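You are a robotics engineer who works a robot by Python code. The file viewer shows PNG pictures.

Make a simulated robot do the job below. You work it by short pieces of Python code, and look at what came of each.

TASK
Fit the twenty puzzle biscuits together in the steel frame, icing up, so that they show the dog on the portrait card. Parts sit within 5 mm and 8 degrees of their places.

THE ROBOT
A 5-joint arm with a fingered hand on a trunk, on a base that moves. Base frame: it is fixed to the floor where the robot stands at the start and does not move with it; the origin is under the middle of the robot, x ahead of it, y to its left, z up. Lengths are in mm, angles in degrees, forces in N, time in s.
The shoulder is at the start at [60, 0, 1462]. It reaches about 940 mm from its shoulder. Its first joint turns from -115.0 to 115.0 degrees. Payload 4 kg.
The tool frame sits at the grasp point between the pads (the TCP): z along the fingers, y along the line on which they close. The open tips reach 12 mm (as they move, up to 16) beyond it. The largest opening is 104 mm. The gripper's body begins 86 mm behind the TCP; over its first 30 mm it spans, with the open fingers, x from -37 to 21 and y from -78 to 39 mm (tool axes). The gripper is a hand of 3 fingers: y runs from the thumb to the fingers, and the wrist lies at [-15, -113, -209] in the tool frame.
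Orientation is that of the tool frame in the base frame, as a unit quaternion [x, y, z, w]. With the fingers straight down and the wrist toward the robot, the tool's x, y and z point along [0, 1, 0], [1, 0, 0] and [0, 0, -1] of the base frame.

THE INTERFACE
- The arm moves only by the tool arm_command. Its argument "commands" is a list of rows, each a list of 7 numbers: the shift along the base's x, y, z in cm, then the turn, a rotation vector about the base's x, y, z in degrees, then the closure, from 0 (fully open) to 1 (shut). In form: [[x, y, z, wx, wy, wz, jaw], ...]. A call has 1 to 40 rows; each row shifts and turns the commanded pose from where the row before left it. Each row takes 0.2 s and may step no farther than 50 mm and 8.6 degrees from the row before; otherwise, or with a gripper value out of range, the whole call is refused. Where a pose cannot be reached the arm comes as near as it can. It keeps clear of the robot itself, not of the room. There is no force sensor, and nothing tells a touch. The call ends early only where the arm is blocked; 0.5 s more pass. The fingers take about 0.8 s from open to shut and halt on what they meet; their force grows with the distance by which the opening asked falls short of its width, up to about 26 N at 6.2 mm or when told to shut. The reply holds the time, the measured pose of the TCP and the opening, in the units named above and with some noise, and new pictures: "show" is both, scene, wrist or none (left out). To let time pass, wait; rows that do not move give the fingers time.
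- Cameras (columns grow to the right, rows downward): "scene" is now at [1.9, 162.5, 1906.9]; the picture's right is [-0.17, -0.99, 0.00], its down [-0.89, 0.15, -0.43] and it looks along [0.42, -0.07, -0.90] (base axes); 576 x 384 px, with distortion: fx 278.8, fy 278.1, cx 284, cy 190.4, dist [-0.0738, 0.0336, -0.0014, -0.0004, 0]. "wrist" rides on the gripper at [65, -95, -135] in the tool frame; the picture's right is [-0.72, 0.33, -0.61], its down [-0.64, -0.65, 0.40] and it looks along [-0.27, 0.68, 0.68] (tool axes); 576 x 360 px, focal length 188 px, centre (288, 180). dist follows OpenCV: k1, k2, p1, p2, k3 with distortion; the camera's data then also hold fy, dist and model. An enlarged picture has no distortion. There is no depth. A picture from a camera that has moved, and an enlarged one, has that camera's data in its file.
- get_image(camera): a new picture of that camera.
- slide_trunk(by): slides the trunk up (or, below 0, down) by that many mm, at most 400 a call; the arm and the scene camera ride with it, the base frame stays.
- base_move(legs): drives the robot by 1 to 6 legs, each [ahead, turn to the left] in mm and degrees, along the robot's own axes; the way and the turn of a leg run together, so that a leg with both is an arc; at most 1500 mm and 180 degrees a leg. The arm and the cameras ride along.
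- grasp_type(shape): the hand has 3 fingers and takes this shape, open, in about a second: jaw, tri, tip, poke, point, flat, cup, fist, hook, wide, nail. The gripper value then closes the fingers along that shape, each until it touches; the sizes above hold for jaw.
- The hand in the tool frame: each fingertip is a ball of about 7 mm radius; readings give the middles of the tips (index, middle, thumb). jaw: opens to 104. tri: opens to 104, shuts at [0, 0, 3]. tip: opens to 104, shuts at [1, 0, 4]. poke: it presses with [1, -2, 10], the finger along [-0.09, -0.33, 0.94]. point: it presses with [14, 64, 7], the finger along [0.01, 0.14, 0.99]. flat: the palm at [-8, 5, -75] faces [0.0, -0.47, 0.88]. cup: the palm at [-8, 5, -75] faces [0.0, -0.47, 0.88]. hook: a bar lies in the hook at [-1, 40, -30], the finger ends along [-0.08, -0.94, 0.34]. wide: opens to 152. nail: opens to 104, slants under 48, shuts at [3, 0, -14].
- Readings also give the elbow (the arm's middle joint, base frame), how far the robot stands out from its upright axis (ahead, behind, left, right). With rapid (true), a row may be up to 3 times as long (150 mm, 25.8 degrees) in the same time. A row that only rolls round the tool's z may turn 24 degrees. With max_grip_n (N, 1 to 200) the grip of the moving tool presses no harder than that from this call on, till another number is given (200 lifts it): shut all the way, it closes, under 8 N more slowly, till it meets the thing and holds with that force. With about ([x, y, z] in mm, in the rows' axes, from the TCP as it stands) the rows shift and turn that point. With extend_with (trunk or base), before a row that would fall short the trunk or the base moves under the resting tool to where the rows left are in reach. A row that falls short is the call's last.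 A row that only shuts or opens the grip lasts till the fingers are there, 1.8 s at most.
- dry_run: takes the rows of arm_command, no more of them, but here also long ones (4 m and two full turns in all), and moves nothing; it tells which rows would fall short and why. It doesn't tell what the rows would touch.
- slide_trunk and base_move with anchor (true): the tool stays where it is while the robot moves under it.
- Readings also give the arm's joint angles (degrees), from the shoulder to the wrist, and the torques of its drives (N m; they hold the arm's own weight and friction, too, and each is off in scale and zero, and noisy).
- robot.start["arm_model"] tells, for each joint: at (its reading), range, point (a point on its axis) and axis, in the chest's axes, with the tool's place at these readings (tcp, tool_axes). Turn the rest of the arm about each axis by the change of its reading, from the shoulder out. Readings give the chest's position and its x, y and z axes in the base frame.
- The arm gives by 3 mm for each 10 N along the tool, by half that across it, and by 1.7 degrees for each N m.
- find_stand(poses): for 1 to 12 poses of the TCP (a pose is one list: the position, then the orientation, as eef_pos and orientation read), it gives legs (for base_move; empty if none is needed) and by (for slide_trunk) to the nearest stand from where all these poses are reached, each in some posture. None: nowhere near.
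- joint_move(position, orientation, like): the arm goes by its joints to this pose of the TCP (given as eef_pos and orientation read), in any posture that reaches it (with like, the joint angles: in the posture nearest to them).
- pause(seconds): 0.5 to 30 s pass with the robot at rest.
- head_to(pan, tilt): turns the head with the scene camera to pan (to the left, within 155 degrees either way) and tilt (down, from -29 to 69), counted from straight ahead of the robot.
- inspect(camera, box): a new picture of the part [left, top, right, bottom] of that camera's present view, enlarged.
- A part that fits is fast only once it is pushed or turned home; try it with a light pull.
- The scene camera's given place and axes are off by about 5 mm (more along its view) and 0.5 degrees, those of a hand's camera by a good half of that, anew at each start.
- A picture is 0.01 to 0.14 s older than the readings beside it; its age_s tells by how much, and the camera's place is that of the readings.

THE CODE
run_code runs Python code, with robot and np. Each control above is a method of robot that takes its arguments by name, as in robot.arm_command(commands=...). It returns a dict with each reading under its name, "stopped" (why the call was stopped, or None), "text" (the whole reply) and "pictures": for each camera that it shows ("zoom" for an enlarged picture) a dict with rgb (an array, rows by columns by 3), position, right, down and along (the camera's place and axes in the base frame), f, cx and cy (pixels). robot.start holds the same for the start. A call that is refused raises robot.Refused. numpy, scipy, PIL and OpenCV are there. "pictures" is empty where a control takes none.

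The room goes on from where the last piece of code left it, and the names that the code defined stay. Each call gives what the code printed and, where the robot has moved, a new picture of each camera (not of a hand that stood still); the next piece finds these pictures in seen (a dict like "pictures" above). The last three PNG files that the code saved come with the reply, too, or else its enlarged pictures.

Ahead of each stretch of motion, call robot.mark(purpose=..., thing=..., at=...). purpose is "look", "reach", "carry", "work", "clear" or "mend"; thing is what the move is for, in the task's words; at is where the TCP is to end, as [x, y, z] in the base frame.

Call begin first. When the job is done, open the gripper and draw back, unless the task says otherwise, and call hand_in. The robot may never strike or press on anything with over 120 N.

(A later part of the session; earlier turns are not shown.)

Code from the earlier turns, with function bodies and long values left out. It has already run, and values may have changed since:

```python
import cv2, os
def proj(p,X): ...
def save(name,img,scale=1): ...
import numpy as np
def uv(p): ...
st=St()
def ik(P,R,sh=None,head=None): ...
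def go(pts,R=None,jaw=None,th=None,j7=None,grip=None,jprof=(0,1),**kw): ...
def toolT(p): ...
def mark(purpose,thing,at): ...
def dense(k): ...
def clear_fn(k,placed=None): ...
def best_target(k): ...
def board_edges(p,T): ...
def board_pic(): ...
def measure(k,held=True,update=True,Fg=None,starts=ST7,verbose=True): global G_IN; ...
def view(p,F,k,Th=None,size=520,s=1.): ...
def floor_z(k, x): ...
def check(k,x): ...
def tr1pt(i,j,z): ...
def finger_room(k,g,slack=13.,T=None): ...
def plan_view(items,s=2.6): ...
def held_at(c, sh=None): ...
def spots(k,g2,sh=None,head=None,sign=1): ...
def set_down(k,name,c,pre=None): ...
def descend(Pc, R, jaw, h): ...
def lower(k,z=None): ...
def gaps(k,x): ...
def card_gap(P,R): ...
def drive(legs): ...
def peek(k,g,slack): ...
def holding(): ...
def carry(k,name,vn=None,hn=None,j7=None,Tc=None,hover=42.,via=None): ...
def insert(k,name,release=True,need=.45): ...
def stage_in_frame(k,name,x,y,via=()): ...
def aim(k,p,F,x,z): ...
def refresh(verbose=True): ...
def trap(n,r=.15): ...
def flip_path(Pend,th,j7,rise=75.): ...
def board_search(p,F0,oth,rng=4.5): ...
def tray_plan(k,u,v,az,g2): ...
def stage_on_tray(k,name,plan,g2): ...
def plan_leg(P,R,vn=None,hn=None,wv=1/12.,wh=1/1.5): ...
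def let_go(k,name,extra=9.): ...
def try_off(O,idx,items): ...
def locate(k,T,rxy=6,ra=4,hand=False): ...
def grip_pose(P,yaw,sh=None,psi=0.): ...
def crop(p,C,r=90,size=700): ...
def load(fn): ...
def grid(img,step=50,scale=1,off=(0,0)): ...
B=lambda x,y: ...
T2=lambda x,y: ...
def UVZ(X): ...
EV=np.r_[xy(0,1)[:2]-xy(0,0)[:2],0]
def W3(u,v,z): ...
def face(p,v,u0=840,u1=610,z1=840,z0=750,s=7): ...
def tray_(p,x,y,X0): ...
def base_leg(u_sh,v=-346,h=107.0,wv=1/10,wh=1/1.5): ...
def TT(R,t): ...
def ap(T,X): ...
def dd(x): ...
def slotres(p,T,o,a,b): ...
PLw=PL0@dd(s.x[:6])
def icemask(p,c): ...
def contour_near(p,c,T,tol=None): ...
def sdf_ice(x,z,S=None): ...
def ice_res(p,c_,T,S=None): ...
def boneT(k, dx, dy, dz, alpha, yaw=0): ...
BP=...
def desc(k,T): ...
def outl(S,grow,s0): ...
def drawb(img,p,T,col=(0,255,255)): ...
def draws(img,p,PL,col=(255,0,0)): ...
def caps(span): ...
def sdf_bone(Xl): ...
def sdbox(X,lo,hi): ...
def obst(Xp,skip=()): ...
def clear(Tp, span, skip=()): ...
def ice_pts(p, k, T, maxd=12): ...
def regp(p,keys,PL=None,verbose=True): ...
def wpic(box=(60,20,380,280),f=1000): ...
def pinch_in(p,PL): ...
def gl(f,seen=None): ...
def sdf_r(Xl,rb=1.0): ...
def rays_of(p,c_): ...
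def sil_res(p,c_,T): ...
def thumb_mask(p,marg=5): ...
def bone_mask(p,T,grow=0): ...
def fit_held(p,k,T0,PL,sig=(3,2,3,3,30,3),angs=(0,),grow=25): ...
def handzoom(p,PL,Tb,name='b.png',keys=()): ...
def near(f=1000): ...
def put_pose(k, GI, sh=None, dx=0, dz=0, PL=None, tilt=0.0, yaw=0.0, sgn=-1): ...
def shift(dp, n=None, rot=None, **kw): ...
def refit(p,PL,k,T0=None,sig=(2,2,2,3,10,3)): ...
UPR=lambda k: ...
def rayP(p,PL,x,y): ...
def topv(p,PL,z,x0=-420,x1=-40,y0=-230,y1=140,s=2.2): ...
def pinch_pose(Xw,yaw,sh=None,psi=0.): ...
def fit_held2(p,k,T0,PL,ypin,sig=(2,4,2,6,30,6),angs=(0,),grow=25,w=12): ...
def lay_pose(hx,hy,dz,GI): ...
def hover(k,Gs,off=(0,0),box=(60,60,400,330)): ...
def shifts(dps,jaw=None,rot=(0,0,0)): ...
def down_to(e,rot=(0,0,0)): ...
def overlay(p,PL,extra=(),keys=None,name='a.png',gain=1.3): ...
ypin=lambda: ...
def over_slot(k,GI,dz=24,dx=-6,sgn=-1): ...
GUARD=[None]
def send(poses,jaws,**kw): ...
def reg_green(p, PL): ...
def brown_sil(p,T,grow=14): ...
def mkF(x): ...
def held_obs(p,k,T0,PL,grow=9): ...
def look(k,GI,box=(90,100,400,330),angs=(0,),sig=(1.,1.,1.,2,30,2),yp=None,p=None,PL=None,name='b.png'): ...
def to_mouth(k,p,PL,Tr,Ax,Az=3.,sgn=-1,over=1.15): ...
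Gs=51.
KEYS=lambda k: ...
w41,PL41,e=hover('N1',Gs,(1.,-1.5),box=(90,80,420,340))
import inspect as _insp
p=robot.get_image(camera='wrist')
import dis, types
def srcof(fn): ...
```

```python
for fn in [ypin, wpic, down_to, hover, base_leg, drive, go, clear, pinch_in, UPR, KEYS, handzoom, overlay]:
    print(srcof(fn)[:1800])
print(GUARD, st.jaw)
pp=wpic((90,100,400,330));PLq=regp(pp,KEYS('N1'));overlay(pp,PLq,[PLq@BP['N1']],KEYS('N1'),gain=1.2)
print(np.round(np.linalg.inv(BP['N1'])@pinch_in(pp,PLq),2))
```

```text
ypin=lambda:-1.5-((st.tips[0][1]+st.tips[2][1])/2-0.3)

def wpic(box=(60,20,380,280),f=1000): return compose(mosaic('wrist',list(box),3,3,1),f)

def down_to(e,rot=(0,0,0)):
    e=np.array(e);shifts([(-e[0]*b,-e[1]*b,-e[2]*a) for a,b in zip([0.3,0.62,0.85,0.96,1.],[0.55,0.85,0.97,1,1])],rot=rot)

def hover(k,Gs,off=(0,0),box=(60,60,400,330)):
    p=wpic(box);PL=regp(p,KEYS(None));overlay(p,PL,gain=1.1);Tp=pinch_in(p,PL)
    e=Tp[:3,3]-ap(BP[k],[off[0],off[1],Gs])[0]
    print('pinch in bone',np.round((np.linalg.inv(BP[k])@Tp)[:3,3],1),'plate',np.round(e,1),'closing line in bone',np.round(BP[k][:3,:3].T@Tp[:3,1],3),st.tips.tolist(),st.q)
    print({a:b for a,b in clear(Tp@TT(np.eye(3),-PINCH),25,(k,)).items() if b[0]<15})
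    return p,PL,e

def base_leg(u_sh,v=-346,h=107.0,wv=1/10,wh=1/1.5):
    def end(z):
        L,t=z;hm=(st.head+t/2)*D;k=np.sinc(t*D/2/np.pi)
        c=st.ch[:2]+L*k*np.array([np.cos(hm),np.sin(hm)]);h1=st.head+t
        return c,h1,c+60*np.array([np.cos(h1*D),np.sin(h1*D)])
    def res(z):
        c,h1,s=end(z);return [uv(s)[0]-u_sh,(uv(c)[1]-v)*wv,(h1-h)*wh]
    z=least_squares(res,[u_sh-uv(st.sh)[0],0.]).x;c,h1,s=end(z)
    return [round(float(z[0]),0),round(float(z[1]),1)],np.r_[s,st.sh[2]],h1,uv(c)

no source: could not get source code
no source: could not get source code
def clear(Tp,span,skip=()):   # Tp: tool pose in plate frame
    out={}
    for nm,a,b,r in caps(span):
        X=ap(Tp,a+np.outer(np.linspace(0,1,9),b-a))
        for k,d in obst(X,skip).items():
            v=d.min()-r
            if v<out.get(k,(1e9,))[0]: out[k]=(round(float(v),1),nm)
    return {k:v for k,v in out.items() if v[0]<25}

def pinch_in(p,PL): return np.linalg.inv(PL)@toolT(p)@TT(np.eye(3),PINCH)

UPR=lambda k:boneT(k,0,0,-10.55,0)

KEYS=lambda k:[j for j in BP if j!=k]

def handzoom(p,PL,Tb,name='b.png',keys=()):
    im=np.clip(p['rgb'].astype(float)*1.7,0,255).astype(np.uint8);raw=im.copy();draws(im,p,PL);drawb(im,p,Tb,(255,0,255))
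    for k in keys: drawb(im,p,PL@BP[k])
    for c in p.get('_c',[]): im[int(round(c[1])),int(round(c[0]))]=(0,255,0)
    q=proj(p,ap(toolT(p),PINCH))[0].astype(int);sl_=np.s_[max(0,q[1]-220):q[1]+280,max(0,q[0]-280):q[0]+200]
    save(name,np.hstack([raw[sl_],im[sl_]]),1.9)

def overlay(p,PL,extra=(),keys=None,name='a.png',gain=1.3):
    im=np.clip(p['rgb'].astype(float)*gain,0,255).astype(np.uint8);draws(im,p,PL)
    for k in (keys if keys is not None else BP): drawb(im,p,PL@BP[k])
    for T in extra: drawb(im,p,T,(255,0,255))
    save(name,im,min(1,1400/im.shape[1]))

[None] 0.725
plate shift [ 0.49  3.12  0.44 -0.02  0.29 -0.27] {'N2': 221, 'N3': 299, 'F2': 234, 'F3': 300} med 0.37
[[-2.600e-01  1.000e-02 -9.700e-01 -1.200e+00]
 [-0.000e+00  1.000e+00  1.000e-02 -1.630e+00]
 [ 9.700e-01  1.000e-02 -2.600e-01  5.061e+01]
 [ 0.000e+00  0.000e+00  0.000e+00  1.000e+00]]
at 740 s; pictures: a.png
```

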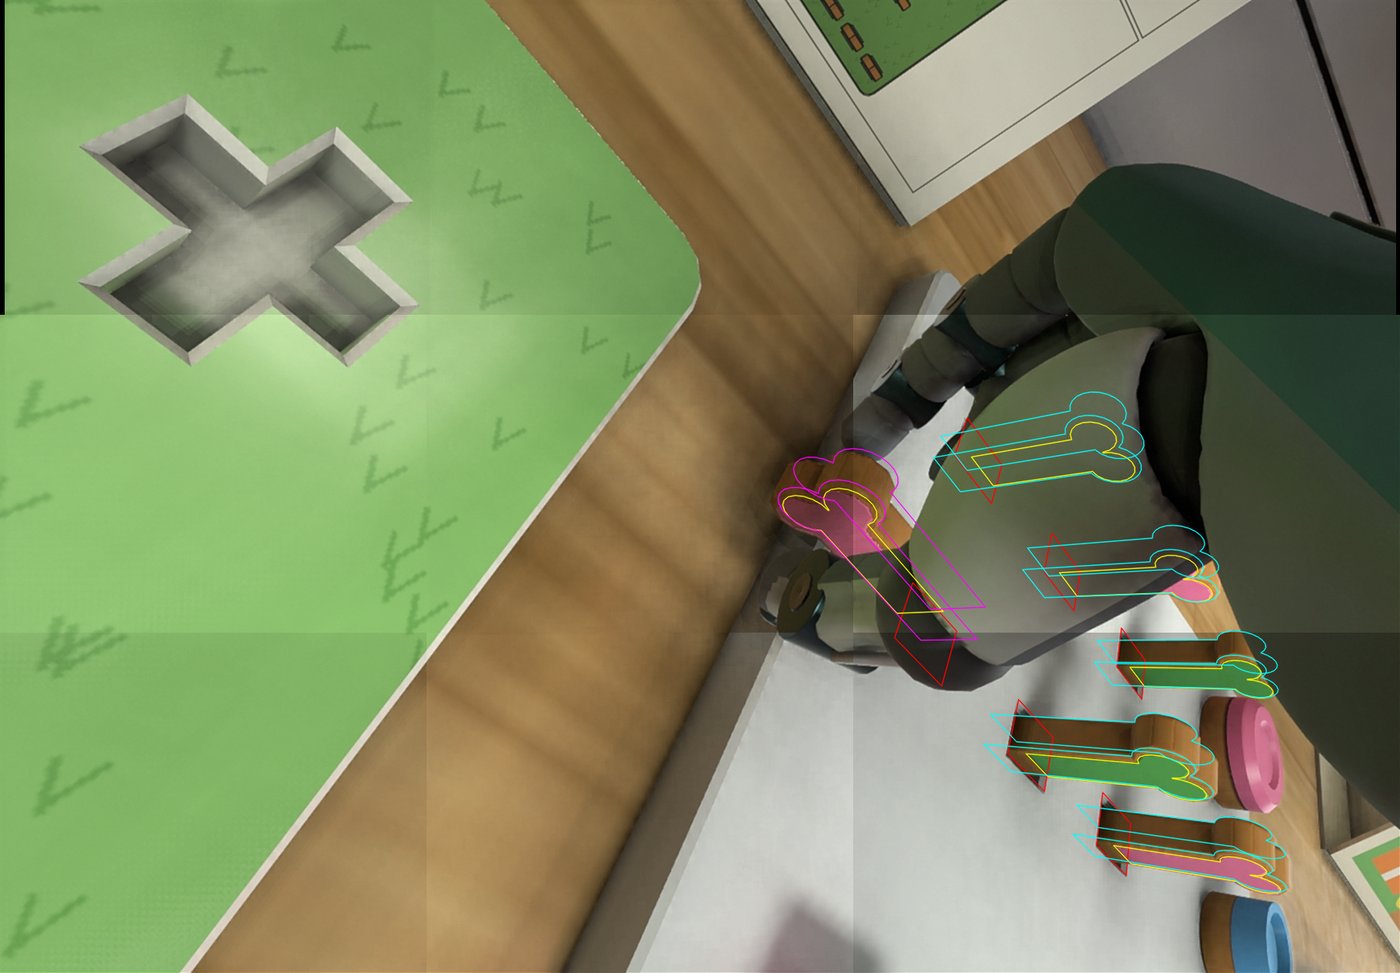

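```python
mark('mend','left near bone biscuit',st.cp)
send([(st.cp,st.cR)],[0.83])
print(st.tips)
send([(st.cp,st.cR)],[1.0],max_grip_n=1)
print(st.tips, st.tips[0][1]-st.tips[2][1], ypin())
GI=np.linalg.inv(toolT(w41))@PL41@BP['N1']
w42,PL42,Tr=look('N1',GI,angs=(0,5),yp=ypin())
```

```text
[[ -0.1  15.4   1.6]
 [ -8.5  -3.7 -46.4]
 [ -0.2 -16.8   2.6]]
[[  0.7  11.1   3.7]
 [ -8.4  -2.4 -48.5]
 [  0.2 -12.    3. ]] 23.1 -0.7499999999999998
plate shift [ 0.82  3.18  0.14 -0.05  0.17 -0.26] {'N2': 220, 'N3': 200, 'F2': 268, 'F3': 293} med 0.38
held fit 294 265 [ 0.9 -0.   1.1  5.9 -0.6 -0.9] med 0.51 pinch in bone [-0.4 -1.2 50.1]
held fit 285 240 [ 0.  -0.   0.  -0.1 -0.1  0. ] med 0.46 pinch in bone [-0.4 -1.2 50.1]
held fit 299 271 [ 0.8  0.   1.2  6.  -5.6 -0.6] med 0.53 pinch in bone [-0.4 -1.3 50.1]
held fit 285 240 [ 0.  -0.   0.  -0.1 -0.1  0. ] med 0.46 pinch in bone [-0.4 -1.2 50.1]
N1 foot [-3.6  6.1  9.9] head [-55.4   1.6   8.9] incl -91.0 normal yaw 5.0 tilt 0.6
corners [[-3.5, 6.2, 1.4], [-3.8, 6.0, 18.4]] pinch [-53.4   0.5   8.5]
at 742 s; pictures: scene, wrist, b.png, a.png
```

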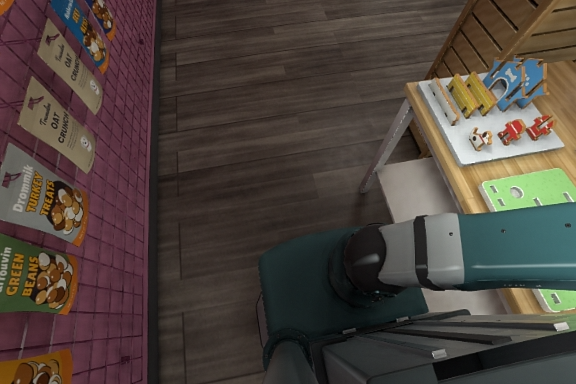

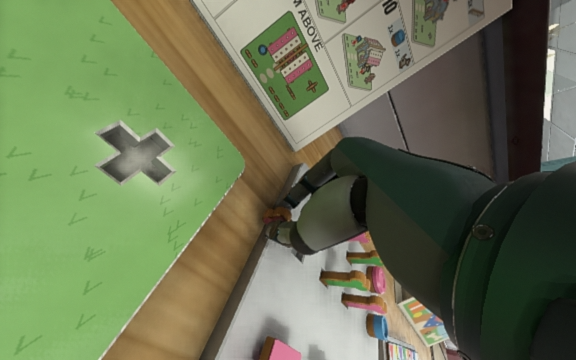

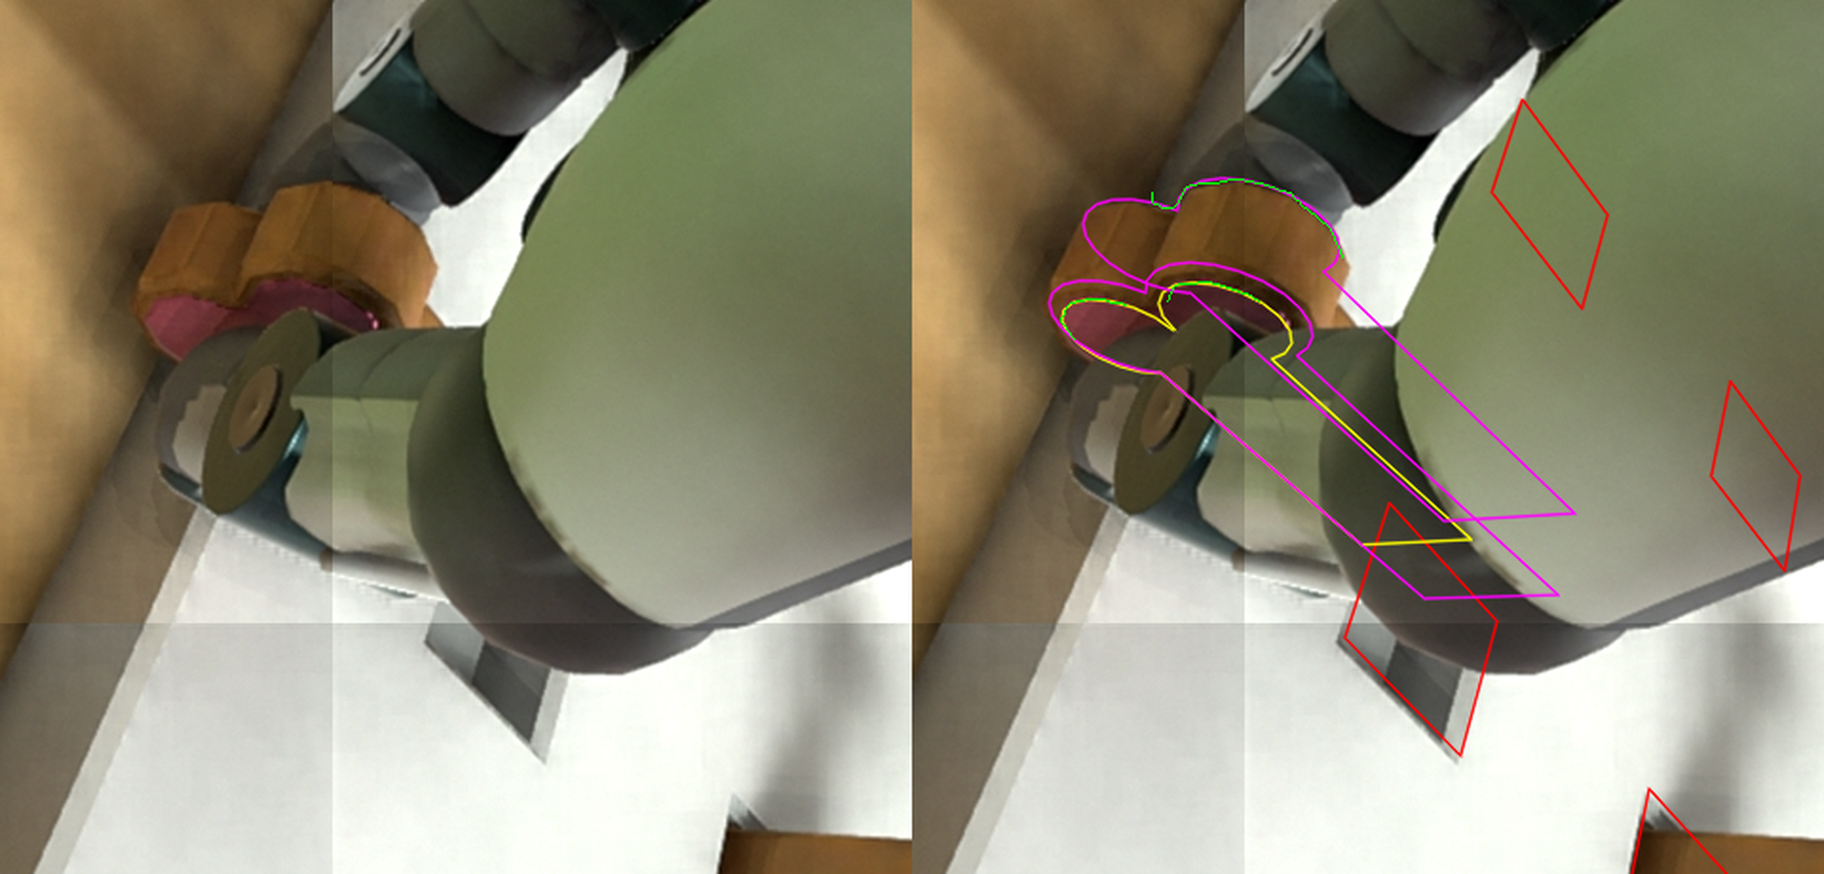

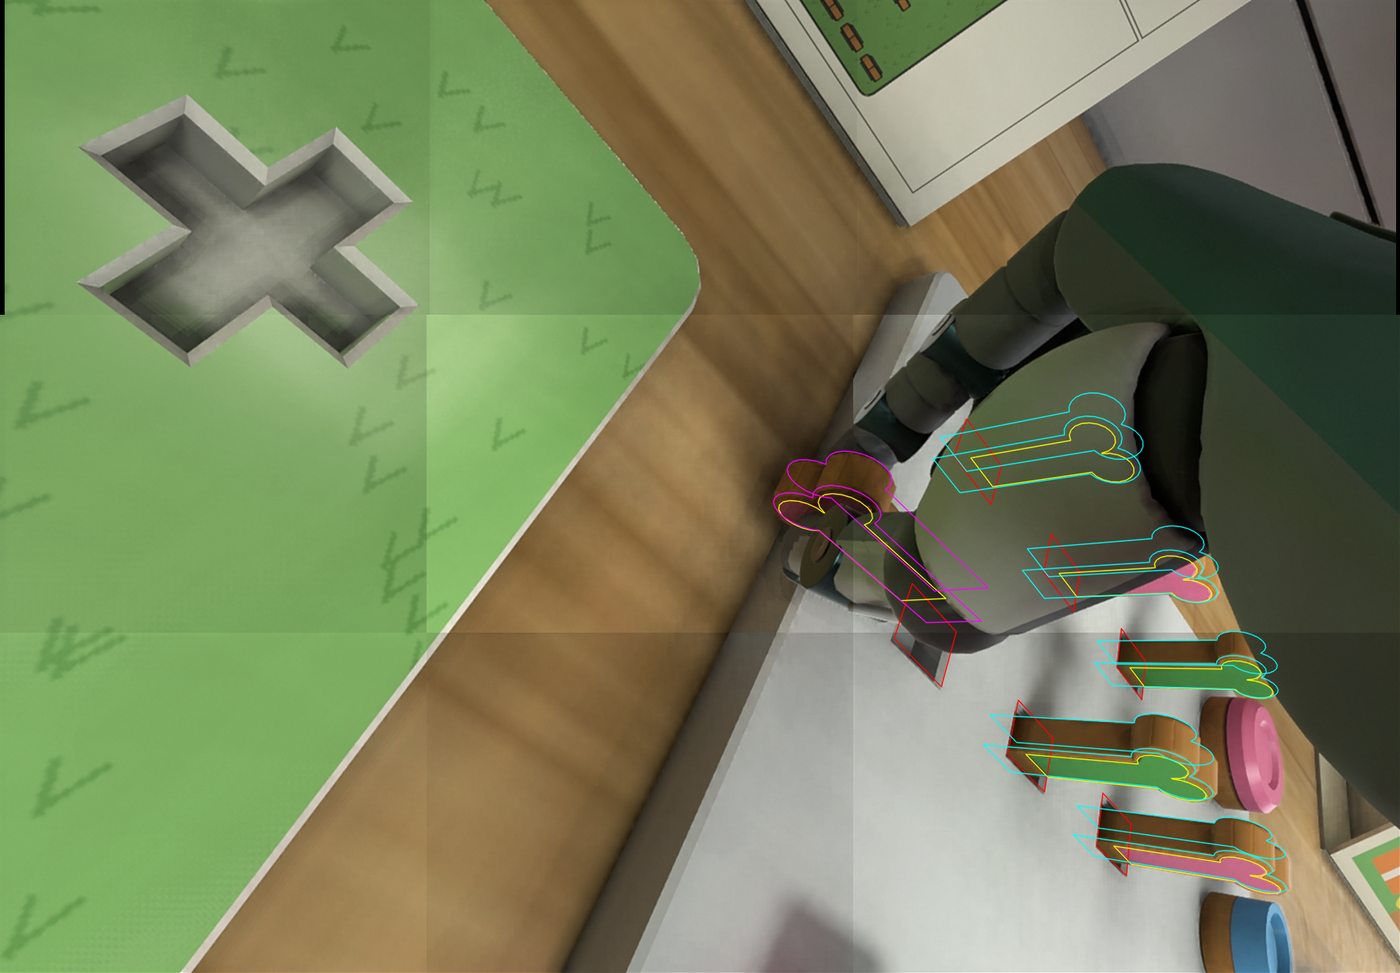

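```python
GI=np.linalg.inv(toolT(w42))@PL42@Tr
shifts([(0,0,3),(1,0,9),(2,0,18),(2,0,26)])
print(st.tips, st.tips[0][1]-st.tips[2][1], ypin())
w43,PL43,Tr=look('N1',GI,angs=(0,5,-5),yp=ypin())
```

```text
[[  0.7  11.1   3.7]
 [ -8.   -3.9 -47.5]
 [  0.2 -12.    3. ]] 23.1 -0.7499999999999998
plate shift [ 0.74  0.85  0.72 -0.16 -0.   -0.33] {'N2': 297, 'N3': 270, 'F2': 55, 'F3': 274, 'F1': 238} med 0.42
held fit 394 126 [-1.  -0.1 -0.4 -2.2  1.9  0.9] med 0.67 pinch in bone [ 0.5 -1.2 50.5]
held fit 394 126 [-0.1  0.  -0.1 -0.   0.   0.1] med 0.67 pinch in bone [ 0.5 -1.3 50.6]
held fit 394 126 [-1.  -0.1 -0.5 -2.3 -3.1  0.8] med 0.67 pinch in bone [ 0.5 -1.2 50.5]
held fit 394 126 [-0.1  0.  -0.1 -0.   0.   0.1] med 0.67 pinch in bone [ 0.5 -1.3 50.6]
held fit 394 126 [-1.1 -0.1 -0.4 -2.2  6.9  1. ] med 0.67 pinch in bone [ 0.5 -1.2 50.5]
held fit 394 126 [-0.1  0.  -0.1 -0.1  0.   0.1] med 0.67 pinch in bone [ 0.6 -1.3 50.6]
N1 foot [-0.4  5.2 34.4] head [-52.4   2.8  35.2] incl -89.1 normal yaw 2.7 tilt -0.2
corners [[-0.6, 5.2, 25.9], [-0.3, 5.3, 42.9]] pinch [-50.9   1.6  35.7]
at 743 s; pictures: scene, wrist, b.png, a.png
```

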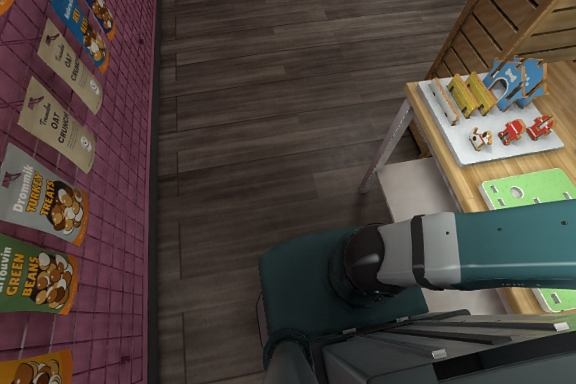

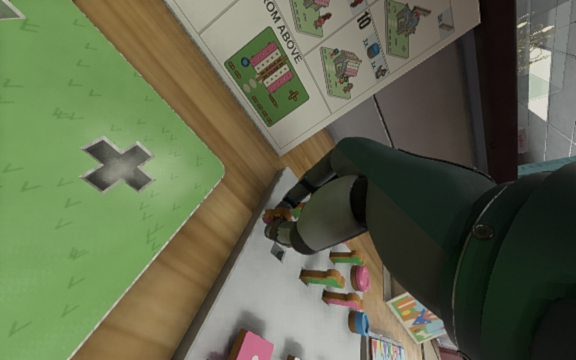

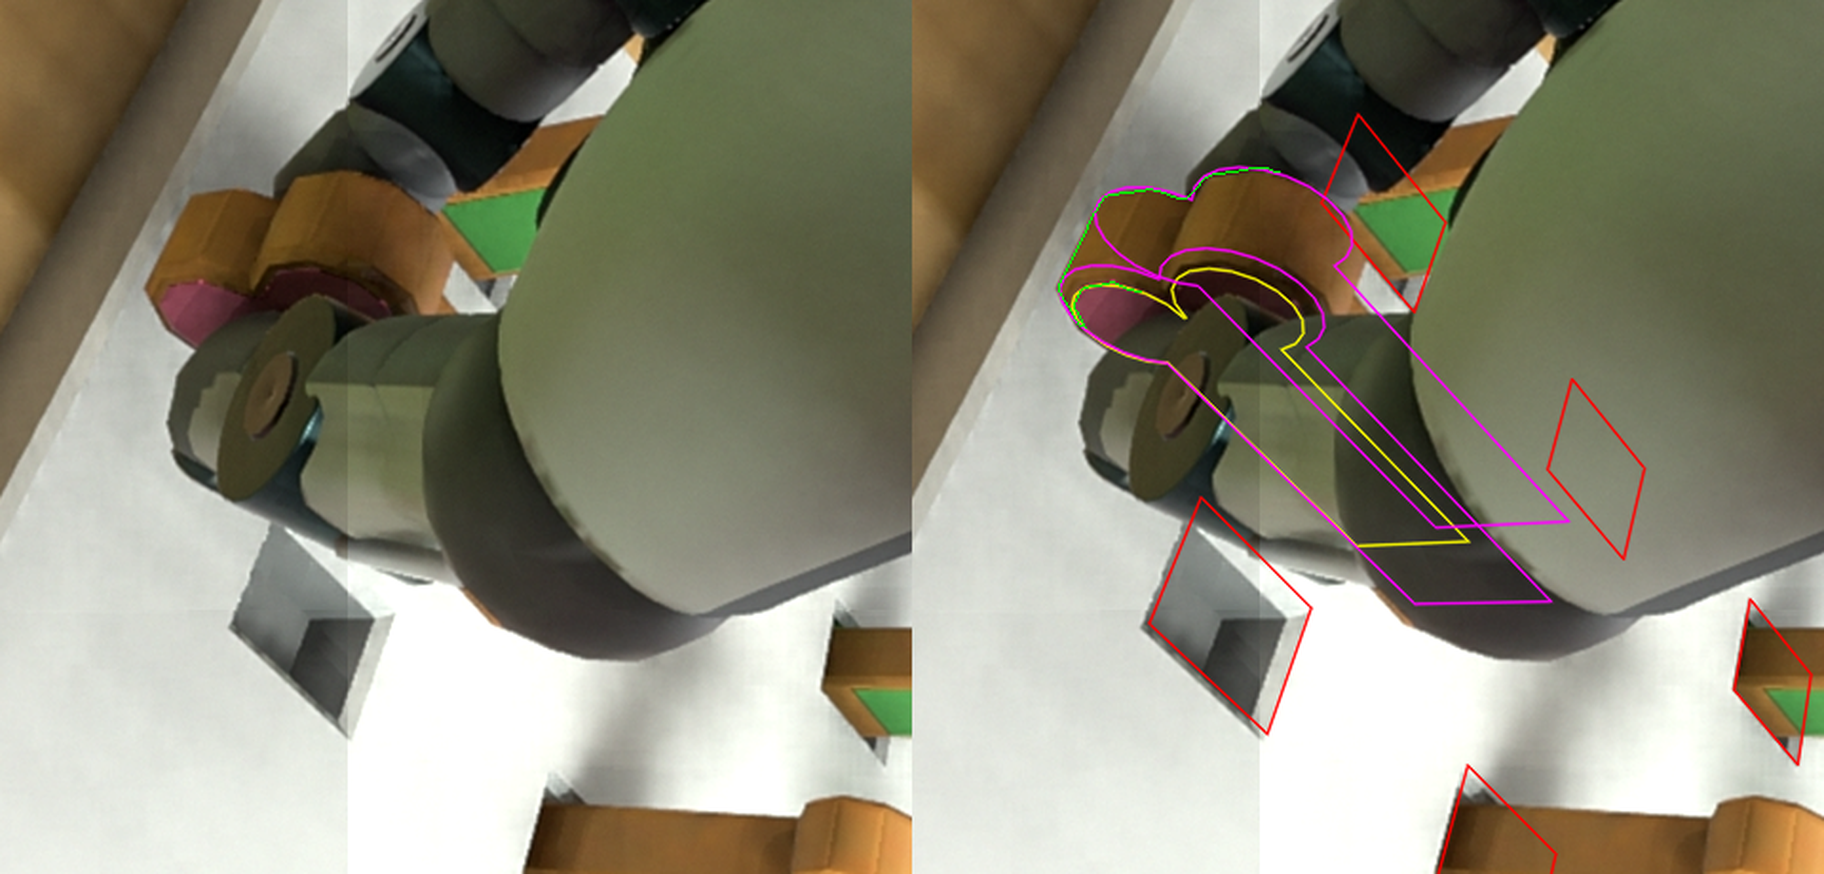

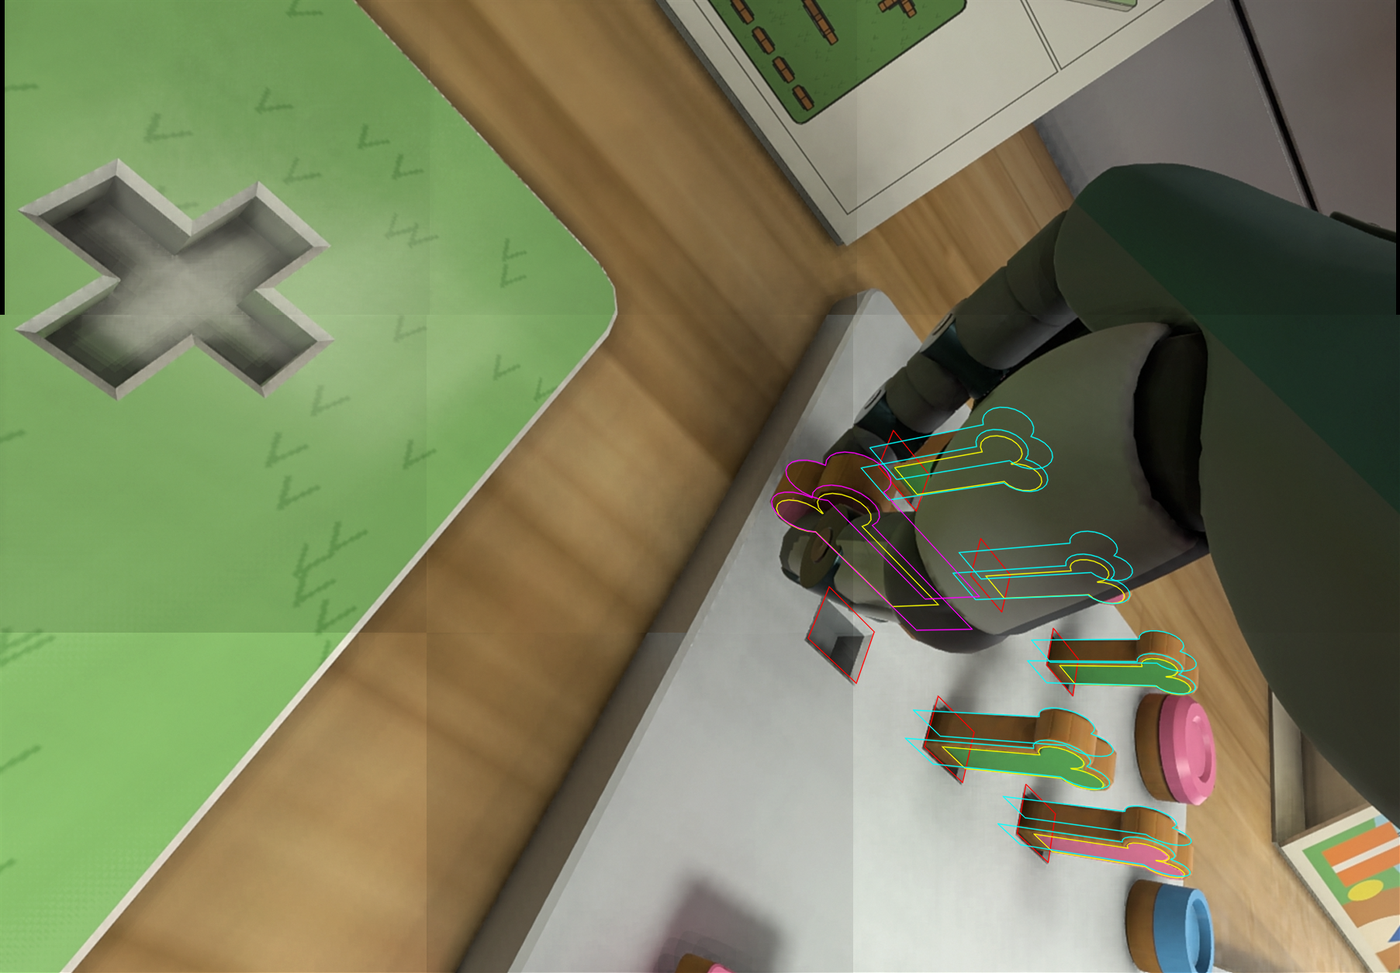

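```python
GI=np.linalg.inv(toolT(w43))@PL43@Tr
GI_N1=GI.copy()
for us in (80,110,140,170,200,230):
    leg,sh1,h1,c1=base_leg(us,v=-333,h=107.3)
    out=[]
    for dz in (24,-10):
        T,Tb_,g=put_pose('N1',GI,sh1,dx=-7,dz=dz)
        try: k_=ik(T[:3,3],T[:3,:3],sh1,h1)
        except TypeError as e: print(e);k_=None
        out.append((round(g,1),{a:(round(float(b),1) if np.isscalar(b) else b) for a,b in k_.items()} if k_ else None))
    print(us,leg,out)
    print('   ',clear(np.linalg.inv(PLw)@T,23,('N1',)))
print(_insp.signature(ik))
```

```text
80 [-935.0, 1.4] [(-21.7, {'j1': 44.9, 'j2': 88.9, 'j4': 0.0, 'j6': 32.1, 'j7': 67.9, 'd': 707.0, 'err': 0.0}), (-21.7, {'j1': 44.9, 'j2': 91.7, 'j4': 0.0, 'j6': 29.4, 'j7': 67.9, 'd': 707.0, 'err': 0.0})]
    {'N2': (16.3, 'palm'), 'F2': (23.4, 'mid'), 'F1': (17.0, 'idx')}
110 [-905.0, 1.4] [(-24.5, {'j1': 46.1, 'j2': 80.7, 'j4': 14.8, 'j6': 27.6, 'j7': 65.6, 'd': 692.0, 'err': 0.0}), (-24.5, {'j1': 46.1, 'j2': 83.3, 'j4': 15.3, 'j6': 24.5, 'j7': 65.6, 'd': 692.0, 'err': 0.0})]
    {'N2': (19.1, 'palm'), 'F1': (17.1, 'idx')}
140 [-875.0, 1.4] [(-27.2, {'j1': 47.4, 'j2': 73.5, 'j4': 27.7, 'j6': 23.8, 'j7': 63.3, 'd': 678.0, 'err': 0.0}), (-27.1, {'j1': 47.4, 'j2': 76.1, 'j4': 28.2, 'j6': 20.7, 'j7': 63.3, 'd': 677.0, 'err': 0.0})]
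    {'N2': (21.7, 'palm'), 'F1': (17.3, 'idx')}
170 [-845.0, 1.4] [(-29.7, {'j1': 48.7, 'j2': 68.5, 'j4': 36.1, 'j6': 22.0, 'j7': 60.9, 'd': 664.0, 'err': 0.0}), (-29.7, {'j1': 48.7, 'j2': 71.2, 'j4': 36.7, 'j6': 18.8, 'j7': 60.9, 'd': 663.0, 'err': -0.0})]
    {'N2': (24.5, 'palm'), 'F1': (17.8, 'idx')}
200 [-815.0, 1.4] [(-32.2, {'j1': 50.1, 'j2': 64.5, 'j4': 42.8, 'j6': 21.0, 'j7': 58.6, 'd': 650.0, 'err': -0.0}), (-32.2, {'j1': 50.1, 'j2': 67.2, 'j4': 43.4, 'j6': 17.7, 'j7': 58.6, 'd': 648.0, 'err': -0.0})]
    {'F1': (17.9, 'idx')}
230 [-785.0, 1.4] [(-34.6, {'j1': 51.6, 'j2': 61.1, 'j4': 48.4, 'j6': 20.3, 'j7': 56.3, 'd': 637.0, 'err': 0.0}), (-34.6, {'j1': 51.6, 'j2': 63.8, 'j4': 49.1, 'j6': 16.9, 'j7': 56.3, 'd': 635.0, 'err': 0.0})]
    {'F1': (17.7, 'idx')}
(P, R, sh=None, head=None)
at 743 s; pictures: none, as the robot has not moved
```

```python
leg,sh1,h1,c1=base_leg(135,v=-333,h=107.3)
print(leg,sh1,h1,c1,UVZ(st.cp),st.head,uv(st.ch))
for tilt,yaw in [(0,0),(3,0),(-3,0),(0,3),(0,-3)]:
    T,Tb_,g=put_pose('N1',GI,sh1,dx=-7,dz=-10,tilt=tilt,yaw=yaw);k_=ik(T[:3,3],T[:3,:3],sh1,h1)
    print(tilt,yaw,round(g,1),k_)
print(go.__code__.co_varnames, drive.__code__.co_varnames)
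dis.dis(drive)
```

```text
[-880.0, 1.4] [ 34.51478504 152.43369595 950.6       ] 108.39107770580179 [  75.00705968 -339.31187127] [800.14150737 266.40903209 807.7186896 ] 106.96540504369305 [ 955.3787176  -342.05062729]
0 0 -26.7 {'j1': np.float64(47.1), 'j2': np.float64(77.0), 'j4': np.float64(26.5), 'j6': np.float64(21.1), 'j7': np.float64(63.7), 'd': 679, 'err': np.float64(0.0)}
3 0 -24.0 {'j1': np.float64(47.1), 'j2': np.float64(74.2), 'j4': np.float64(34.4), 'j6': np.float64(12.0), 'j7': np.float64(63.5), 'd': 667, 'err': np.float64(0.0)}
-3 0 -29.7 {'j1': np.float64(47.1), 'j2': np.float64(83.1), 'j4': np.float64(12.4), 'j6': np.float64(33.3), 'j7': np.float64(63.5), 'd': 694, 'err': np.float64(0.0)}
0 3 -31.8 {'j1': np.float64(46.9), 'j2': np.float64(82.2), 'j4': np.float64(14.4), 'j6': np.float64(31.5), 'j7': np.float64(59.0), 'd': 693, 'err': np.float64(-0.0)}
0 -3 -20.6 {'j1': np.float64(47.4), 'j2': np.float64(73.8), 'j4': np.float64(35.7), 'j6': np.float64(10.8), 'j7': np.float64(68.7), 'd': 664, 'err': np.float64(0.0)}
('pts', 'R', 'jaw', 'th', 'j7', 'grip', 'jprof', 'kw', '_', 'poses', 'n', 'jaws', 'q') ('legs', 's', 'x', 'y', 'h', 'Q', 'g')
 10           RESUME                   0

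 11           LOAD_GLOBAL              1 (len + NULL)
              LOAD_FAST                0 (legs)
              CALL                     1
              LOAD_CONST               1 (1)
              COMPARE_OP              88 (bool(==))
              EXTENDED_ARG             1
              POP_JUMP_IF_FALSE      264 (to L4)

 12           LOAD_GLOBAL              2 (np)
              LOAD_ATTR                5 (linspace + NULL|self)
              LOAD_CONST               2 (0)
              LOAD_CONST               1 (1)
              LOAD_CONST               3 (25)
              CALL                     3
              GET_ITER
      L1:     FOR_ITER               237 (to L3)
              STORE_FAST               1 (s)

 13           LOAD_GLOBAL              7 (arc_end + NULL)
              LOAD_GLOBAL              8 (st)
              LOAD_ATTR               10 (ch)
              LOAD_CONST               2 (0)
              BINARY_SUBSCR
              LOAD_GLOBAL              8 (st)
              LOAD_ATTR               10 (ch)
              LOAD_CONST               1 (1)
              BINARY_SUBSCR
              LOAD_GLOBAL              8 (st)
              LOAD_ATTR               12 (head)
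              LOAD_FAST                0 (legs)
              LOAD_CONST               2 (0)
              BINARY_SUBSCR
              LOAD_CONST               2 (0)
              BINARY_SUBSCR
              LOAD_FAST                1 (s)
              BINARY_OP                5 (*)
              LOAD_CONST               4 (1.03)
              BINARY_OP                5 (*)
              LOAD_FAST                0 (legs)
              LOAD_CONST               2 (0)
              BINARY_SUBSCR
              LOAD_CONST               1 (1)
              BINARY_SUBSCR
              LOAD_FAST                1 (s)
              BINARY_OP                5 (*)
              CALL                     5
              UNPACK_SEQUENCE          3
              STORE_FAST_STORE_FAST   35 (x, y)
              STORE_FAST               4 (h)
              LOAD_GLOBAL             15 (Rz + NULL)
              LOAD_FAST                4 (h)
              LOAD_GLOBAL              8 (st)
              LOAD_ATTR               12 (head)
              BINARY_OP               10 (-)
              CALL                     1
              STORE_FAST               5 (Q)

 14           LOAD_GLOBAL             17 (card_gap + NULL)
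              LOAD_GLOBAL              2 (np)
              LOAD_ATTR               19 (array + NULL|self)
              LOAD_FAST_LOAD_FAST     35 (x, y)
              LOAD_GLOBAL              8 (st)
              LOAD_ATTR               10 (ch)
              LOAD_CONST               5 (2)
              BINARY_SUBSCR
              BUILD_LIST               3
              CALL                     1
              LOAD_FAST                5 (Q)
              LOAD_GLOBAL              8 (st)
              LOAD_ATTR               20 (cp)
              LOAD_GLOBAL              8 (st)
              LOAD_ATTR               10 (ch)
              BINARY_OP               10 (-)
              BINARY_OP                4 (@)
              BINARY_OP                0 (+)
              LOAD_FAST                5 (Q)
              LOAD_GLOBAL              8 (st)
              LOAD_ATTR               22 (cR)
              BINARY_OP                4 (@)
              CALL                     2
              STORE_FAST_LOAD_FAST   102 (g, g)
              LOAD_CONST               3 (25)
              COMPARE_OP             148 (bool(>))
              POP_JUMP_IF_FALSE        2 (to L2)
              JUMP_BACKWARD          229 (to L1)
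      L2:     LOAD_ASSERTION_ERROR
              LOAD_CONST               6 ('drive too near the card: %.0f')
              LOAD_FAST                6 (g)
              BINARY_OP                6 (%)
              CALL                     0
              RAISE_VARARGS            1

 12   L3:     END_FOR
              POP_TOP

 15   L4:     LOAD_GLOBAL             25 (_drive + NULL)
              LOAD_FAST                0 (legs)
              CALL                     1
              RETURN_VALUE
at 743 s; pictures: none, as the robot has not moved
```

```python
import linecache
ks=[k for k in linecache.cache if k.startswith('<') ]
print(len(ks),ks[-5:])
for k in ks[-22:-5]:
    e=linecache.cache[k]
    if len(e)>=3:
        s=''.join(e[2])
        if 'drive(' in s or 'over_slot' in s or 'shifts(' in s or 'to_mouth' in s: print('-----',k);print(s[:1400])
```

```text
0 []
at 743 s; pictures: none, as the robot has not moved
```

```python
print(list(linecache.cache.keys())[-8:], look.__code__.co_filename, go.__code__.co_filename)
import io,contextlib
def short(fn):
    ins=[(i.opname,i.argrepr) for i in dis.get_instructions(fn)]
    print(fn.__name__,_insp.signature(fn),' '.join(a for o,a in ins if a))
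short(go)
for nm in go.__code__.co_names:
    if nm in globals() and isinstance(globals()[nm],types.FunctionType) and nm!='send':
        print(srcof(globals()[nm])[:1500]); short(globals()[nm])
```

```text
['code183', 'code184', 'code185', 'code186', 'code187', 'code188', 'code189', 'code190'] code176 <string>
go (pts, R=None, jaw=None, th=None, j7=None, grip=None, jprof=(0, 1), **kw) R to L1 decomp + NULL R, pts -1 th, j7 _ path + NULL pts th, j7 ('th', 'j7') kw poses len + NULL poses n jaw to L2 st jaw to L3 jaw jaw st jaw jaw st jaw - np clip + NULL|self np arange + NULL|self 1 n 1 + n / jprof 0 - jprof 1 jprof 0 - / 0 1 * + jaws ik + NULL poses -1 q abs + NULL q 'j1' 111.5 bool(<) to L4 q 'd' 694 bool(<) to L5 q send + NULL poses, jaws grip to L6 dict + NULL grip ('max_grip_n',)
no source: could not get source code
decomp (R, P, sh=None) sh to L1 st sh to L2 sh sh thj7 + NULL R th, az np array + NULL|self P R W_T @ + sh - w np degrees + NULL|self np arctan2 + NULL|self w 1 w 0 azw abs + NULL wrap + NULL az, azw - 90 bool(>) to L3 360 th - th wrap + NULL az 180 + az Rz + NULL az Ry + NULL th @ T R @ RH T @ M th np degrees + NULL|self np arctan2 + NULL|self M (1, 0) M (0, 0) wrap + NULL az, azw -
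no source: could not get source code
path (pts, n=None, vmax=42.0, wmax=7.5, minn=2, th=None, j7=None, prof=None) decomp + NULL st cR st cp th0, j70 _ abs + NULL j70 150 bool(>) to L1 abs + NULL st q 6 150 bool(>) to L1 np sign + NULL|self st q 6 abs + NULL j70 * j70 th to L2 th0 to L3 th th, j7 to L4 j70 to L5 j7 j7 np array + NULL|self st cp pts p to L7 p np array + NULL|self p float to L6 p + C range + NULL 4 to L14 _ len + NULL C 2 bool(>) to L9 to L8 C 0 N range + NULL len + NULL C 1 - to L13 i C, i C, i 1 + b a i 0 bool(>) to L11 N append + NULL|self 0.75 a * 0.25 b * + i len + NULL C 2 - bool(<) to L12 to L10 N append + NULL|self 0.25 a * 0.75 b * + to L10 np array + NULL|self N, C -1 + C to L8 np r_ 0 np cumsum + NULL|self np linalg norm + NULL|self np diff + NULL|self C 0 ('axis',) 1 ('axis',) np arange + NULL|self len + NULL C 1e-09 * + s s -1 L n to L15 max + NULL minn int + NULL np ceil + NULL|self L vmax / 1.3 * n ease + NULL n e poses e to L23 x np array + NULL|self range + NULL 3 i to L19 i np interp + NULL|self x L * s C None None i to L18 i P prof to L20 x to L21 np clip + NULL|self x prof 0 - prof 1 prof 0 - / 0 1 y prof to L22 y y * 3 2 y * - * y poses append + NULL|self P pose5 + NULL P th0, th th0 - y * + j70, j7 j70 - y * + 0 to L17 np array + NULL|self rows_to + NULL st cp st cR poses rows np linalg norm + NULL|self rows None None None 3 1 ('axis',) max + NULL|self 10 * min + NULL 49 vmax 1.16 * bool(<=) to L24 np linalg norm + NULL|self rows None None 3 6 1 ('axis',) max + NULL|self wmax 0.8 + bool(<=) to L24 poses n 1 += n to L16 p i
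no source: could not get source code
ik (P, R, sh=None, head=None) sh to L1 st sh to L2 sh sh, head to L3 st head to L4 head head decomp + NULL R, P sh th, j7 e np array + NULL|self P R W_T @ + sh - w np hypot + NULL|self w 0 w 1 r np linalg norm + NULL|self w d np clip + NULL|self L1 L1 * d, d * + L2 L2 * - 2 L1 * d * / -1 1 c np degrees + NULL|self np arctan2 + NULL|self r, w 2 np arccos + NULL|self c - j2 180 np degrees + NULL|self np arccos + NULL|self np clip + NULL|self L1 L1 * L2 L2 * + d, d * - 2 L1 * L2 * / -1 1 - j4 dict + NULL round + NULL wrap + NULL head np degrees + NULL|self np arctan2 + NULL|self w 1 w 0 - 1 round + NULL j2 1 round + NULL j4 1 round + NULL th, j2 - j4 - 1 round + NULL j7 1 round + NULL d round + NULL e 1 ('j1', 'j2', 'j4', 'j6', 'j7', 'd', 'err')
at 743 s; pictures: none, as the robot has not moved
```

```python
BP_N1_lying=BP.pop('N1')
YAW,TILT=-1.5,0.7
leg,sh1,h1,c1=base_leg(135,v=-333,h=107.3)
T,Tb_,g=put_pose('N1',GI,sh1,dx=-7,dz=-9,yaw=YAW,tilt=TILT)
mark('mend','left near bone biscuit',T[:3,3])
Pc=st.cp+[0,0,85]-EV*15;Rn,_=grip_pose(Pc,14)
GUARD[0]=5
go([st.cp+[0,0,45],Pc],R=Rn);assert st.p[2]>885
GUARD[0]=None
drive([leg]);print(uv(st.sh),st.head,UVZ(st.p),st.tips.tolist())
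T,Tb_,g=put_pose('N1',GI,None,dx=-7,dz=24,yaw=YAW,tilt=TILT);print(g,ik(T[:3,3],T[:3,:3]),UVZ(T[:3,3]))
T2,Tb_,g=put_pose('N1',GI,None,dx=-7,dz=-10,yaw=YAW,tilt=TILT);print(g,ik(T2[:3,3],T2[:3,:3]),clear(np.linalg.inv(PLw)@T2,23))
```

```text
least clearance (99,)
drive ([[-880.0, 1.4]], -850.1, 0.4, 1.94) base uv [ 105. -336.] head 108.9 
[ 165.26692674 -337.36495799] 108.90420458908507 [-28.43873518 262.80428888 891.7       ] [[0.7, 11.1, 3.7], [-8.0, -3.9, -47.5], [0.2, -12.0, 3.0]]
-25.770530259743833 {'j1': np.float64(49.0), 'j2': np.float64(66.6), 'j4': np.float64(41.5), 'j6': np.float64(15.3), 'j7': np.float64(63.9), 'd': 653, 'err': np.float64(0.0)} [764.78704973 262.70187929 842.20340589]
-25.76829942779954 {'j1': np.float64(49.0), 'j2': np.float64(69.5), 'j4': np.float64(41.8), 'j6': np.float64(12.2), 'j7': np.float64(63.9), 'd': 652, 'err': np.float64(0.0)} {'N2': (19.8, 'palm'), 'F1': (18.5, 'idx')}
at 749 s; pictures: scene, wrist
```

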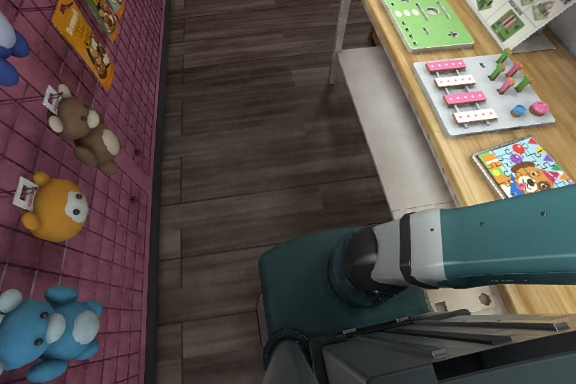

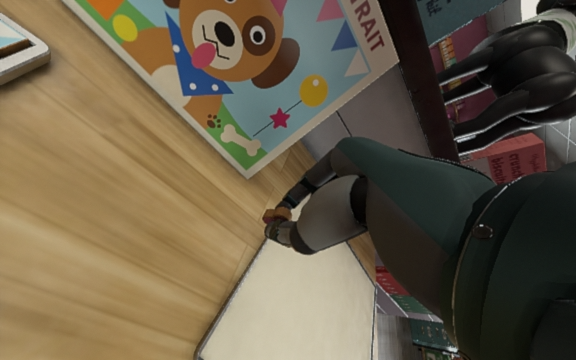

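```python
w44=wpic((150,140,360,310));w44['_c']=[]
Tb=toolT(w44)@GI
im=np.clip(w44['rgb'].astype(float)*1.5,0,255).astype(np.uint8);raw=im.copy();drawb(im,w44,Tb,(255,0,255))
q=proj(w44,ap(Tb,[0,0,24]))[0].astype(int);sl_=np.s_[max(0,q[1]-230):q[1]+230,max(0,q[0]-240):q[0]+240]
save('b.png',np.hstack([raw[sl_],im[sl_]]),1.9)
```

```text
at 749 s; pictures: b.png
```

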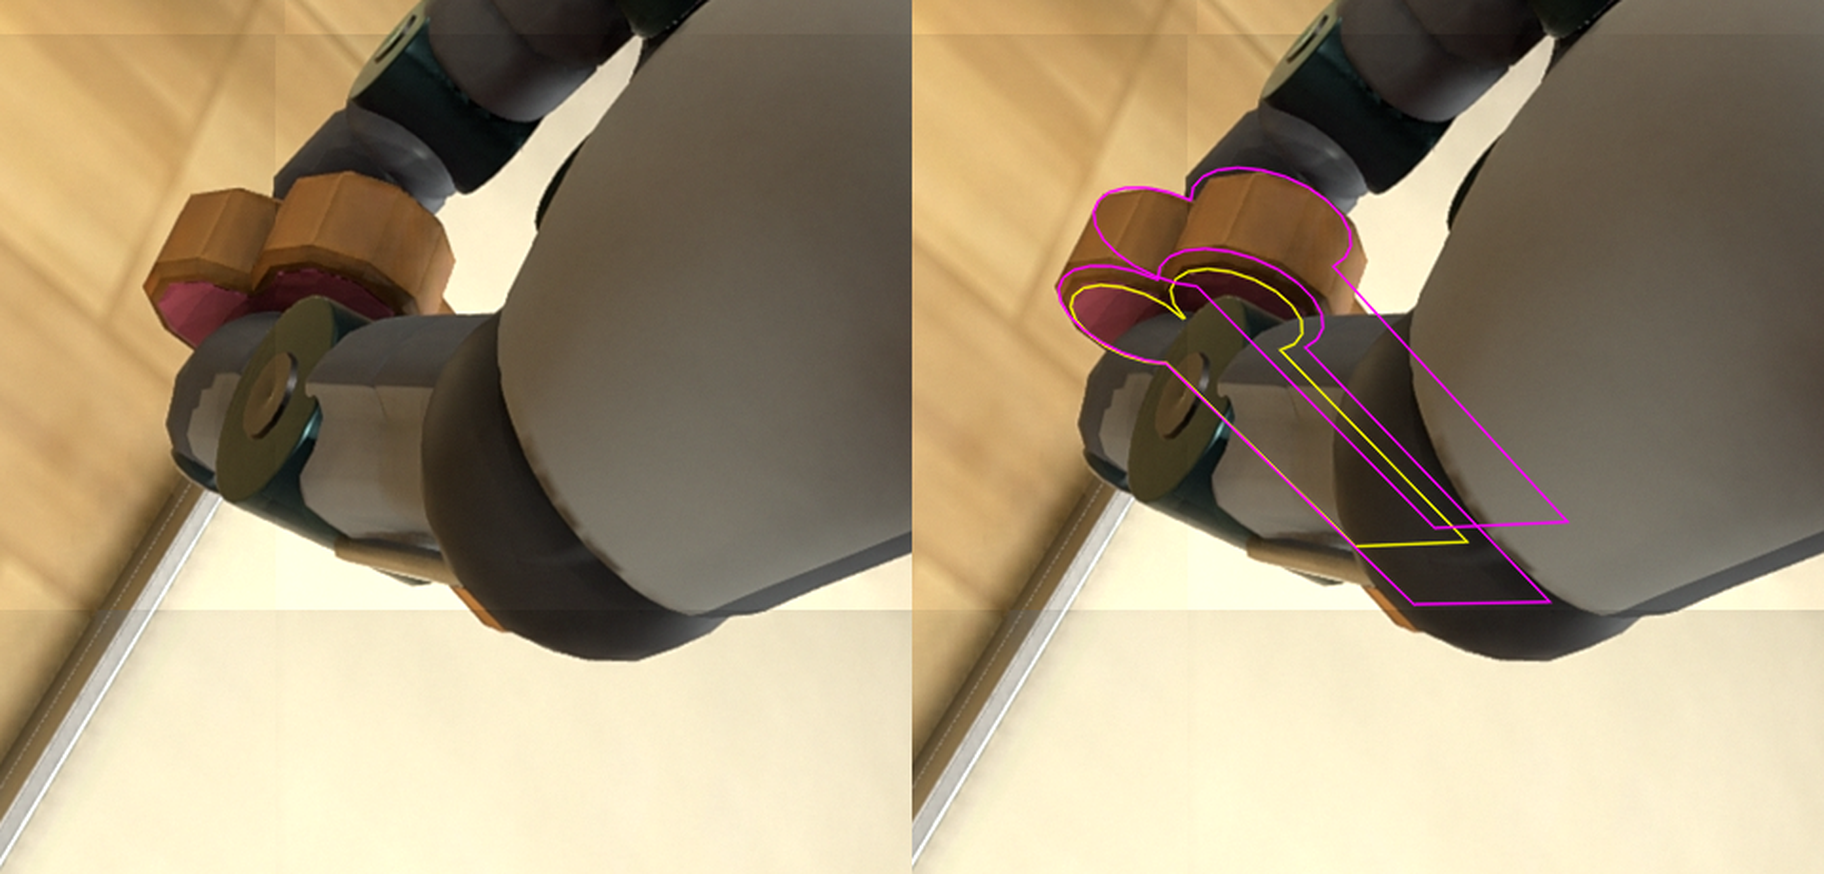

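```python
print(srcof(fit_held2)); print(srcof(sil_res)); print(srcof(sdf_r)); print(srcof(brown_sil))
x0,y0=sl_[1].start,sl_[0].start
print(x0,y0)
crop=w44['rgb'][y0+60:y0+360,x0+50:x0+330]
big=cv2.resize(np.clip(crop.astype(float)*1.3,0,255).astype(np.uint8),None,fx=4,fy=4,interpolation=cv2.INTER_CUBIC)
save('b.png',big,1)
```

```text
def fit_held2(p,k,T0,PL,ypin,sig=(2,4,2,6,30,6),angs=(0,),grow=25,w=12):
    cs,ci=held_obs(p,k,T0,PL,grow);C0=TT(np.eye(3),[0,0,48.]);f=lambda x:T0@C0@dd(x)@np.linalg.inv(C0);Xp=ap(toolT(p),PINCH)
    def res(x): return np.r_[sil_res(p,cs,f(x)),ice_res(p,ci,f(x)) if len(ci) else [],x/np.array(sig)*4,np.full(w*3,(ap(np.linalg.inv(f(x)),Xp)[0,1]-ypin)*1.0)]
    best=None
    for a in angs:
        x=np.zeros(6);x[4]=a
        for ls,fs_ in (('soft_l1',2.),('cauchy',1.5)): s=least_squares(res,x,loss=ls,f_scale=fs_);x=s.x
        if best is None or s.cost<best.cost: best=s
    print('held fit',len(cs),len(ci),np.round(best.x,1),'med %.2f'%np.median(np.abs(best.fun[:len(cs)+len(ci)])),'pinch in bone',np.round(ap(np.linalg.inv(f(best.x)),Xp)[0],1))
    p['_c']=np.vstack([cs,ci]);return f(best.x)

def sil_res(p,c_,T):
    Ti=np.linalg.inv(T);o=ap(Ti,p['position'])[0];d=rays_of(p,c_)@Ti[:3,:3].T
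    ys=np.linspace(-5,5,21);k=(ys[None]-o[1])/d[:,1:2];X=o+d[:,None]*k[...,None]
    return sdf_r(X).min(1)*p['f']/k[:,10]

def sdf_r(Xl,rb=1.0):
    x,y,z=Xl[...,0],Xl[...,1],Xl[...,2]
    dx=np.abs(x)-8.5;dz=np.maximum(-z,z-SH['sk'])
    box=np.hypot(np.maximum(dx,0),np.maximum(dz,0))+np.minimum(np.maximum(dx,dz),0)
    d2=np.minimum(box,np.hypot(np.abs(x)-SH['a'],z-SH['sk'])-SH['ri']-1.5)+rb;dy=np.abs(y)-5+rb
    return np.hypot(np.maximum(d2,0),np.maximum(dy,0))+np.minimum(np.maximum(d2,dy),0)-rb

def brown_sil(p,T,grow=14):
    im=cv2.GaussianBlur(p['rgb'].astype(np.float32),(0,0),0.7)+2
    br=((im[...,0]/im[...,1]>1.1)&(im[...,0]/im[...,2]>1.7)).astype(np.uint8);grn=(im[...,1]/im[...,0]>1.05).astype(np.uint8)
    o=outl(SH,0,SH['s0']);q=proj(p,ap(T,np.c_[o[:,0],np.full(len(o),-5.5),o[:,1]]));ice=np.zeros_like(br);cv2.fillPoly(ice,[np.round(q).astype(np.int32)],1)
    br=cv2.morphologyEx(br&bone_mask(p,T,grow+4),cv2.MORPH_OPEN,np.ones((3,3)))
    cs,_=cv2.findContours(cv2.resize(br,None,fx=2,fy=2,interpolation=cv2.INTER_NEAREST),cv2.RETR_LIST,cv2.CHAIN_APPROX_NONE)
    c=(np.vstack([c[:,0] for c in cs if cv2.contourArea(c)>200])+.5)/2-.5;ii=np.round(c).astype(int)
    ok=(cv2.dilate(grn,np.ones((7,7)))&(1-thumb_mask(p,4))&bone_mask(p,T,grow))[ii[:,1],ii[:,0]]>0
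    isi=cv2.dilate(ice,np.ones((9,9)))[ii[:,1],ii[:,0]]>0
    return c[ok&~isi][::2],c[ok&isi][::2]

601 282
at 749 s; pictures: b.png
```

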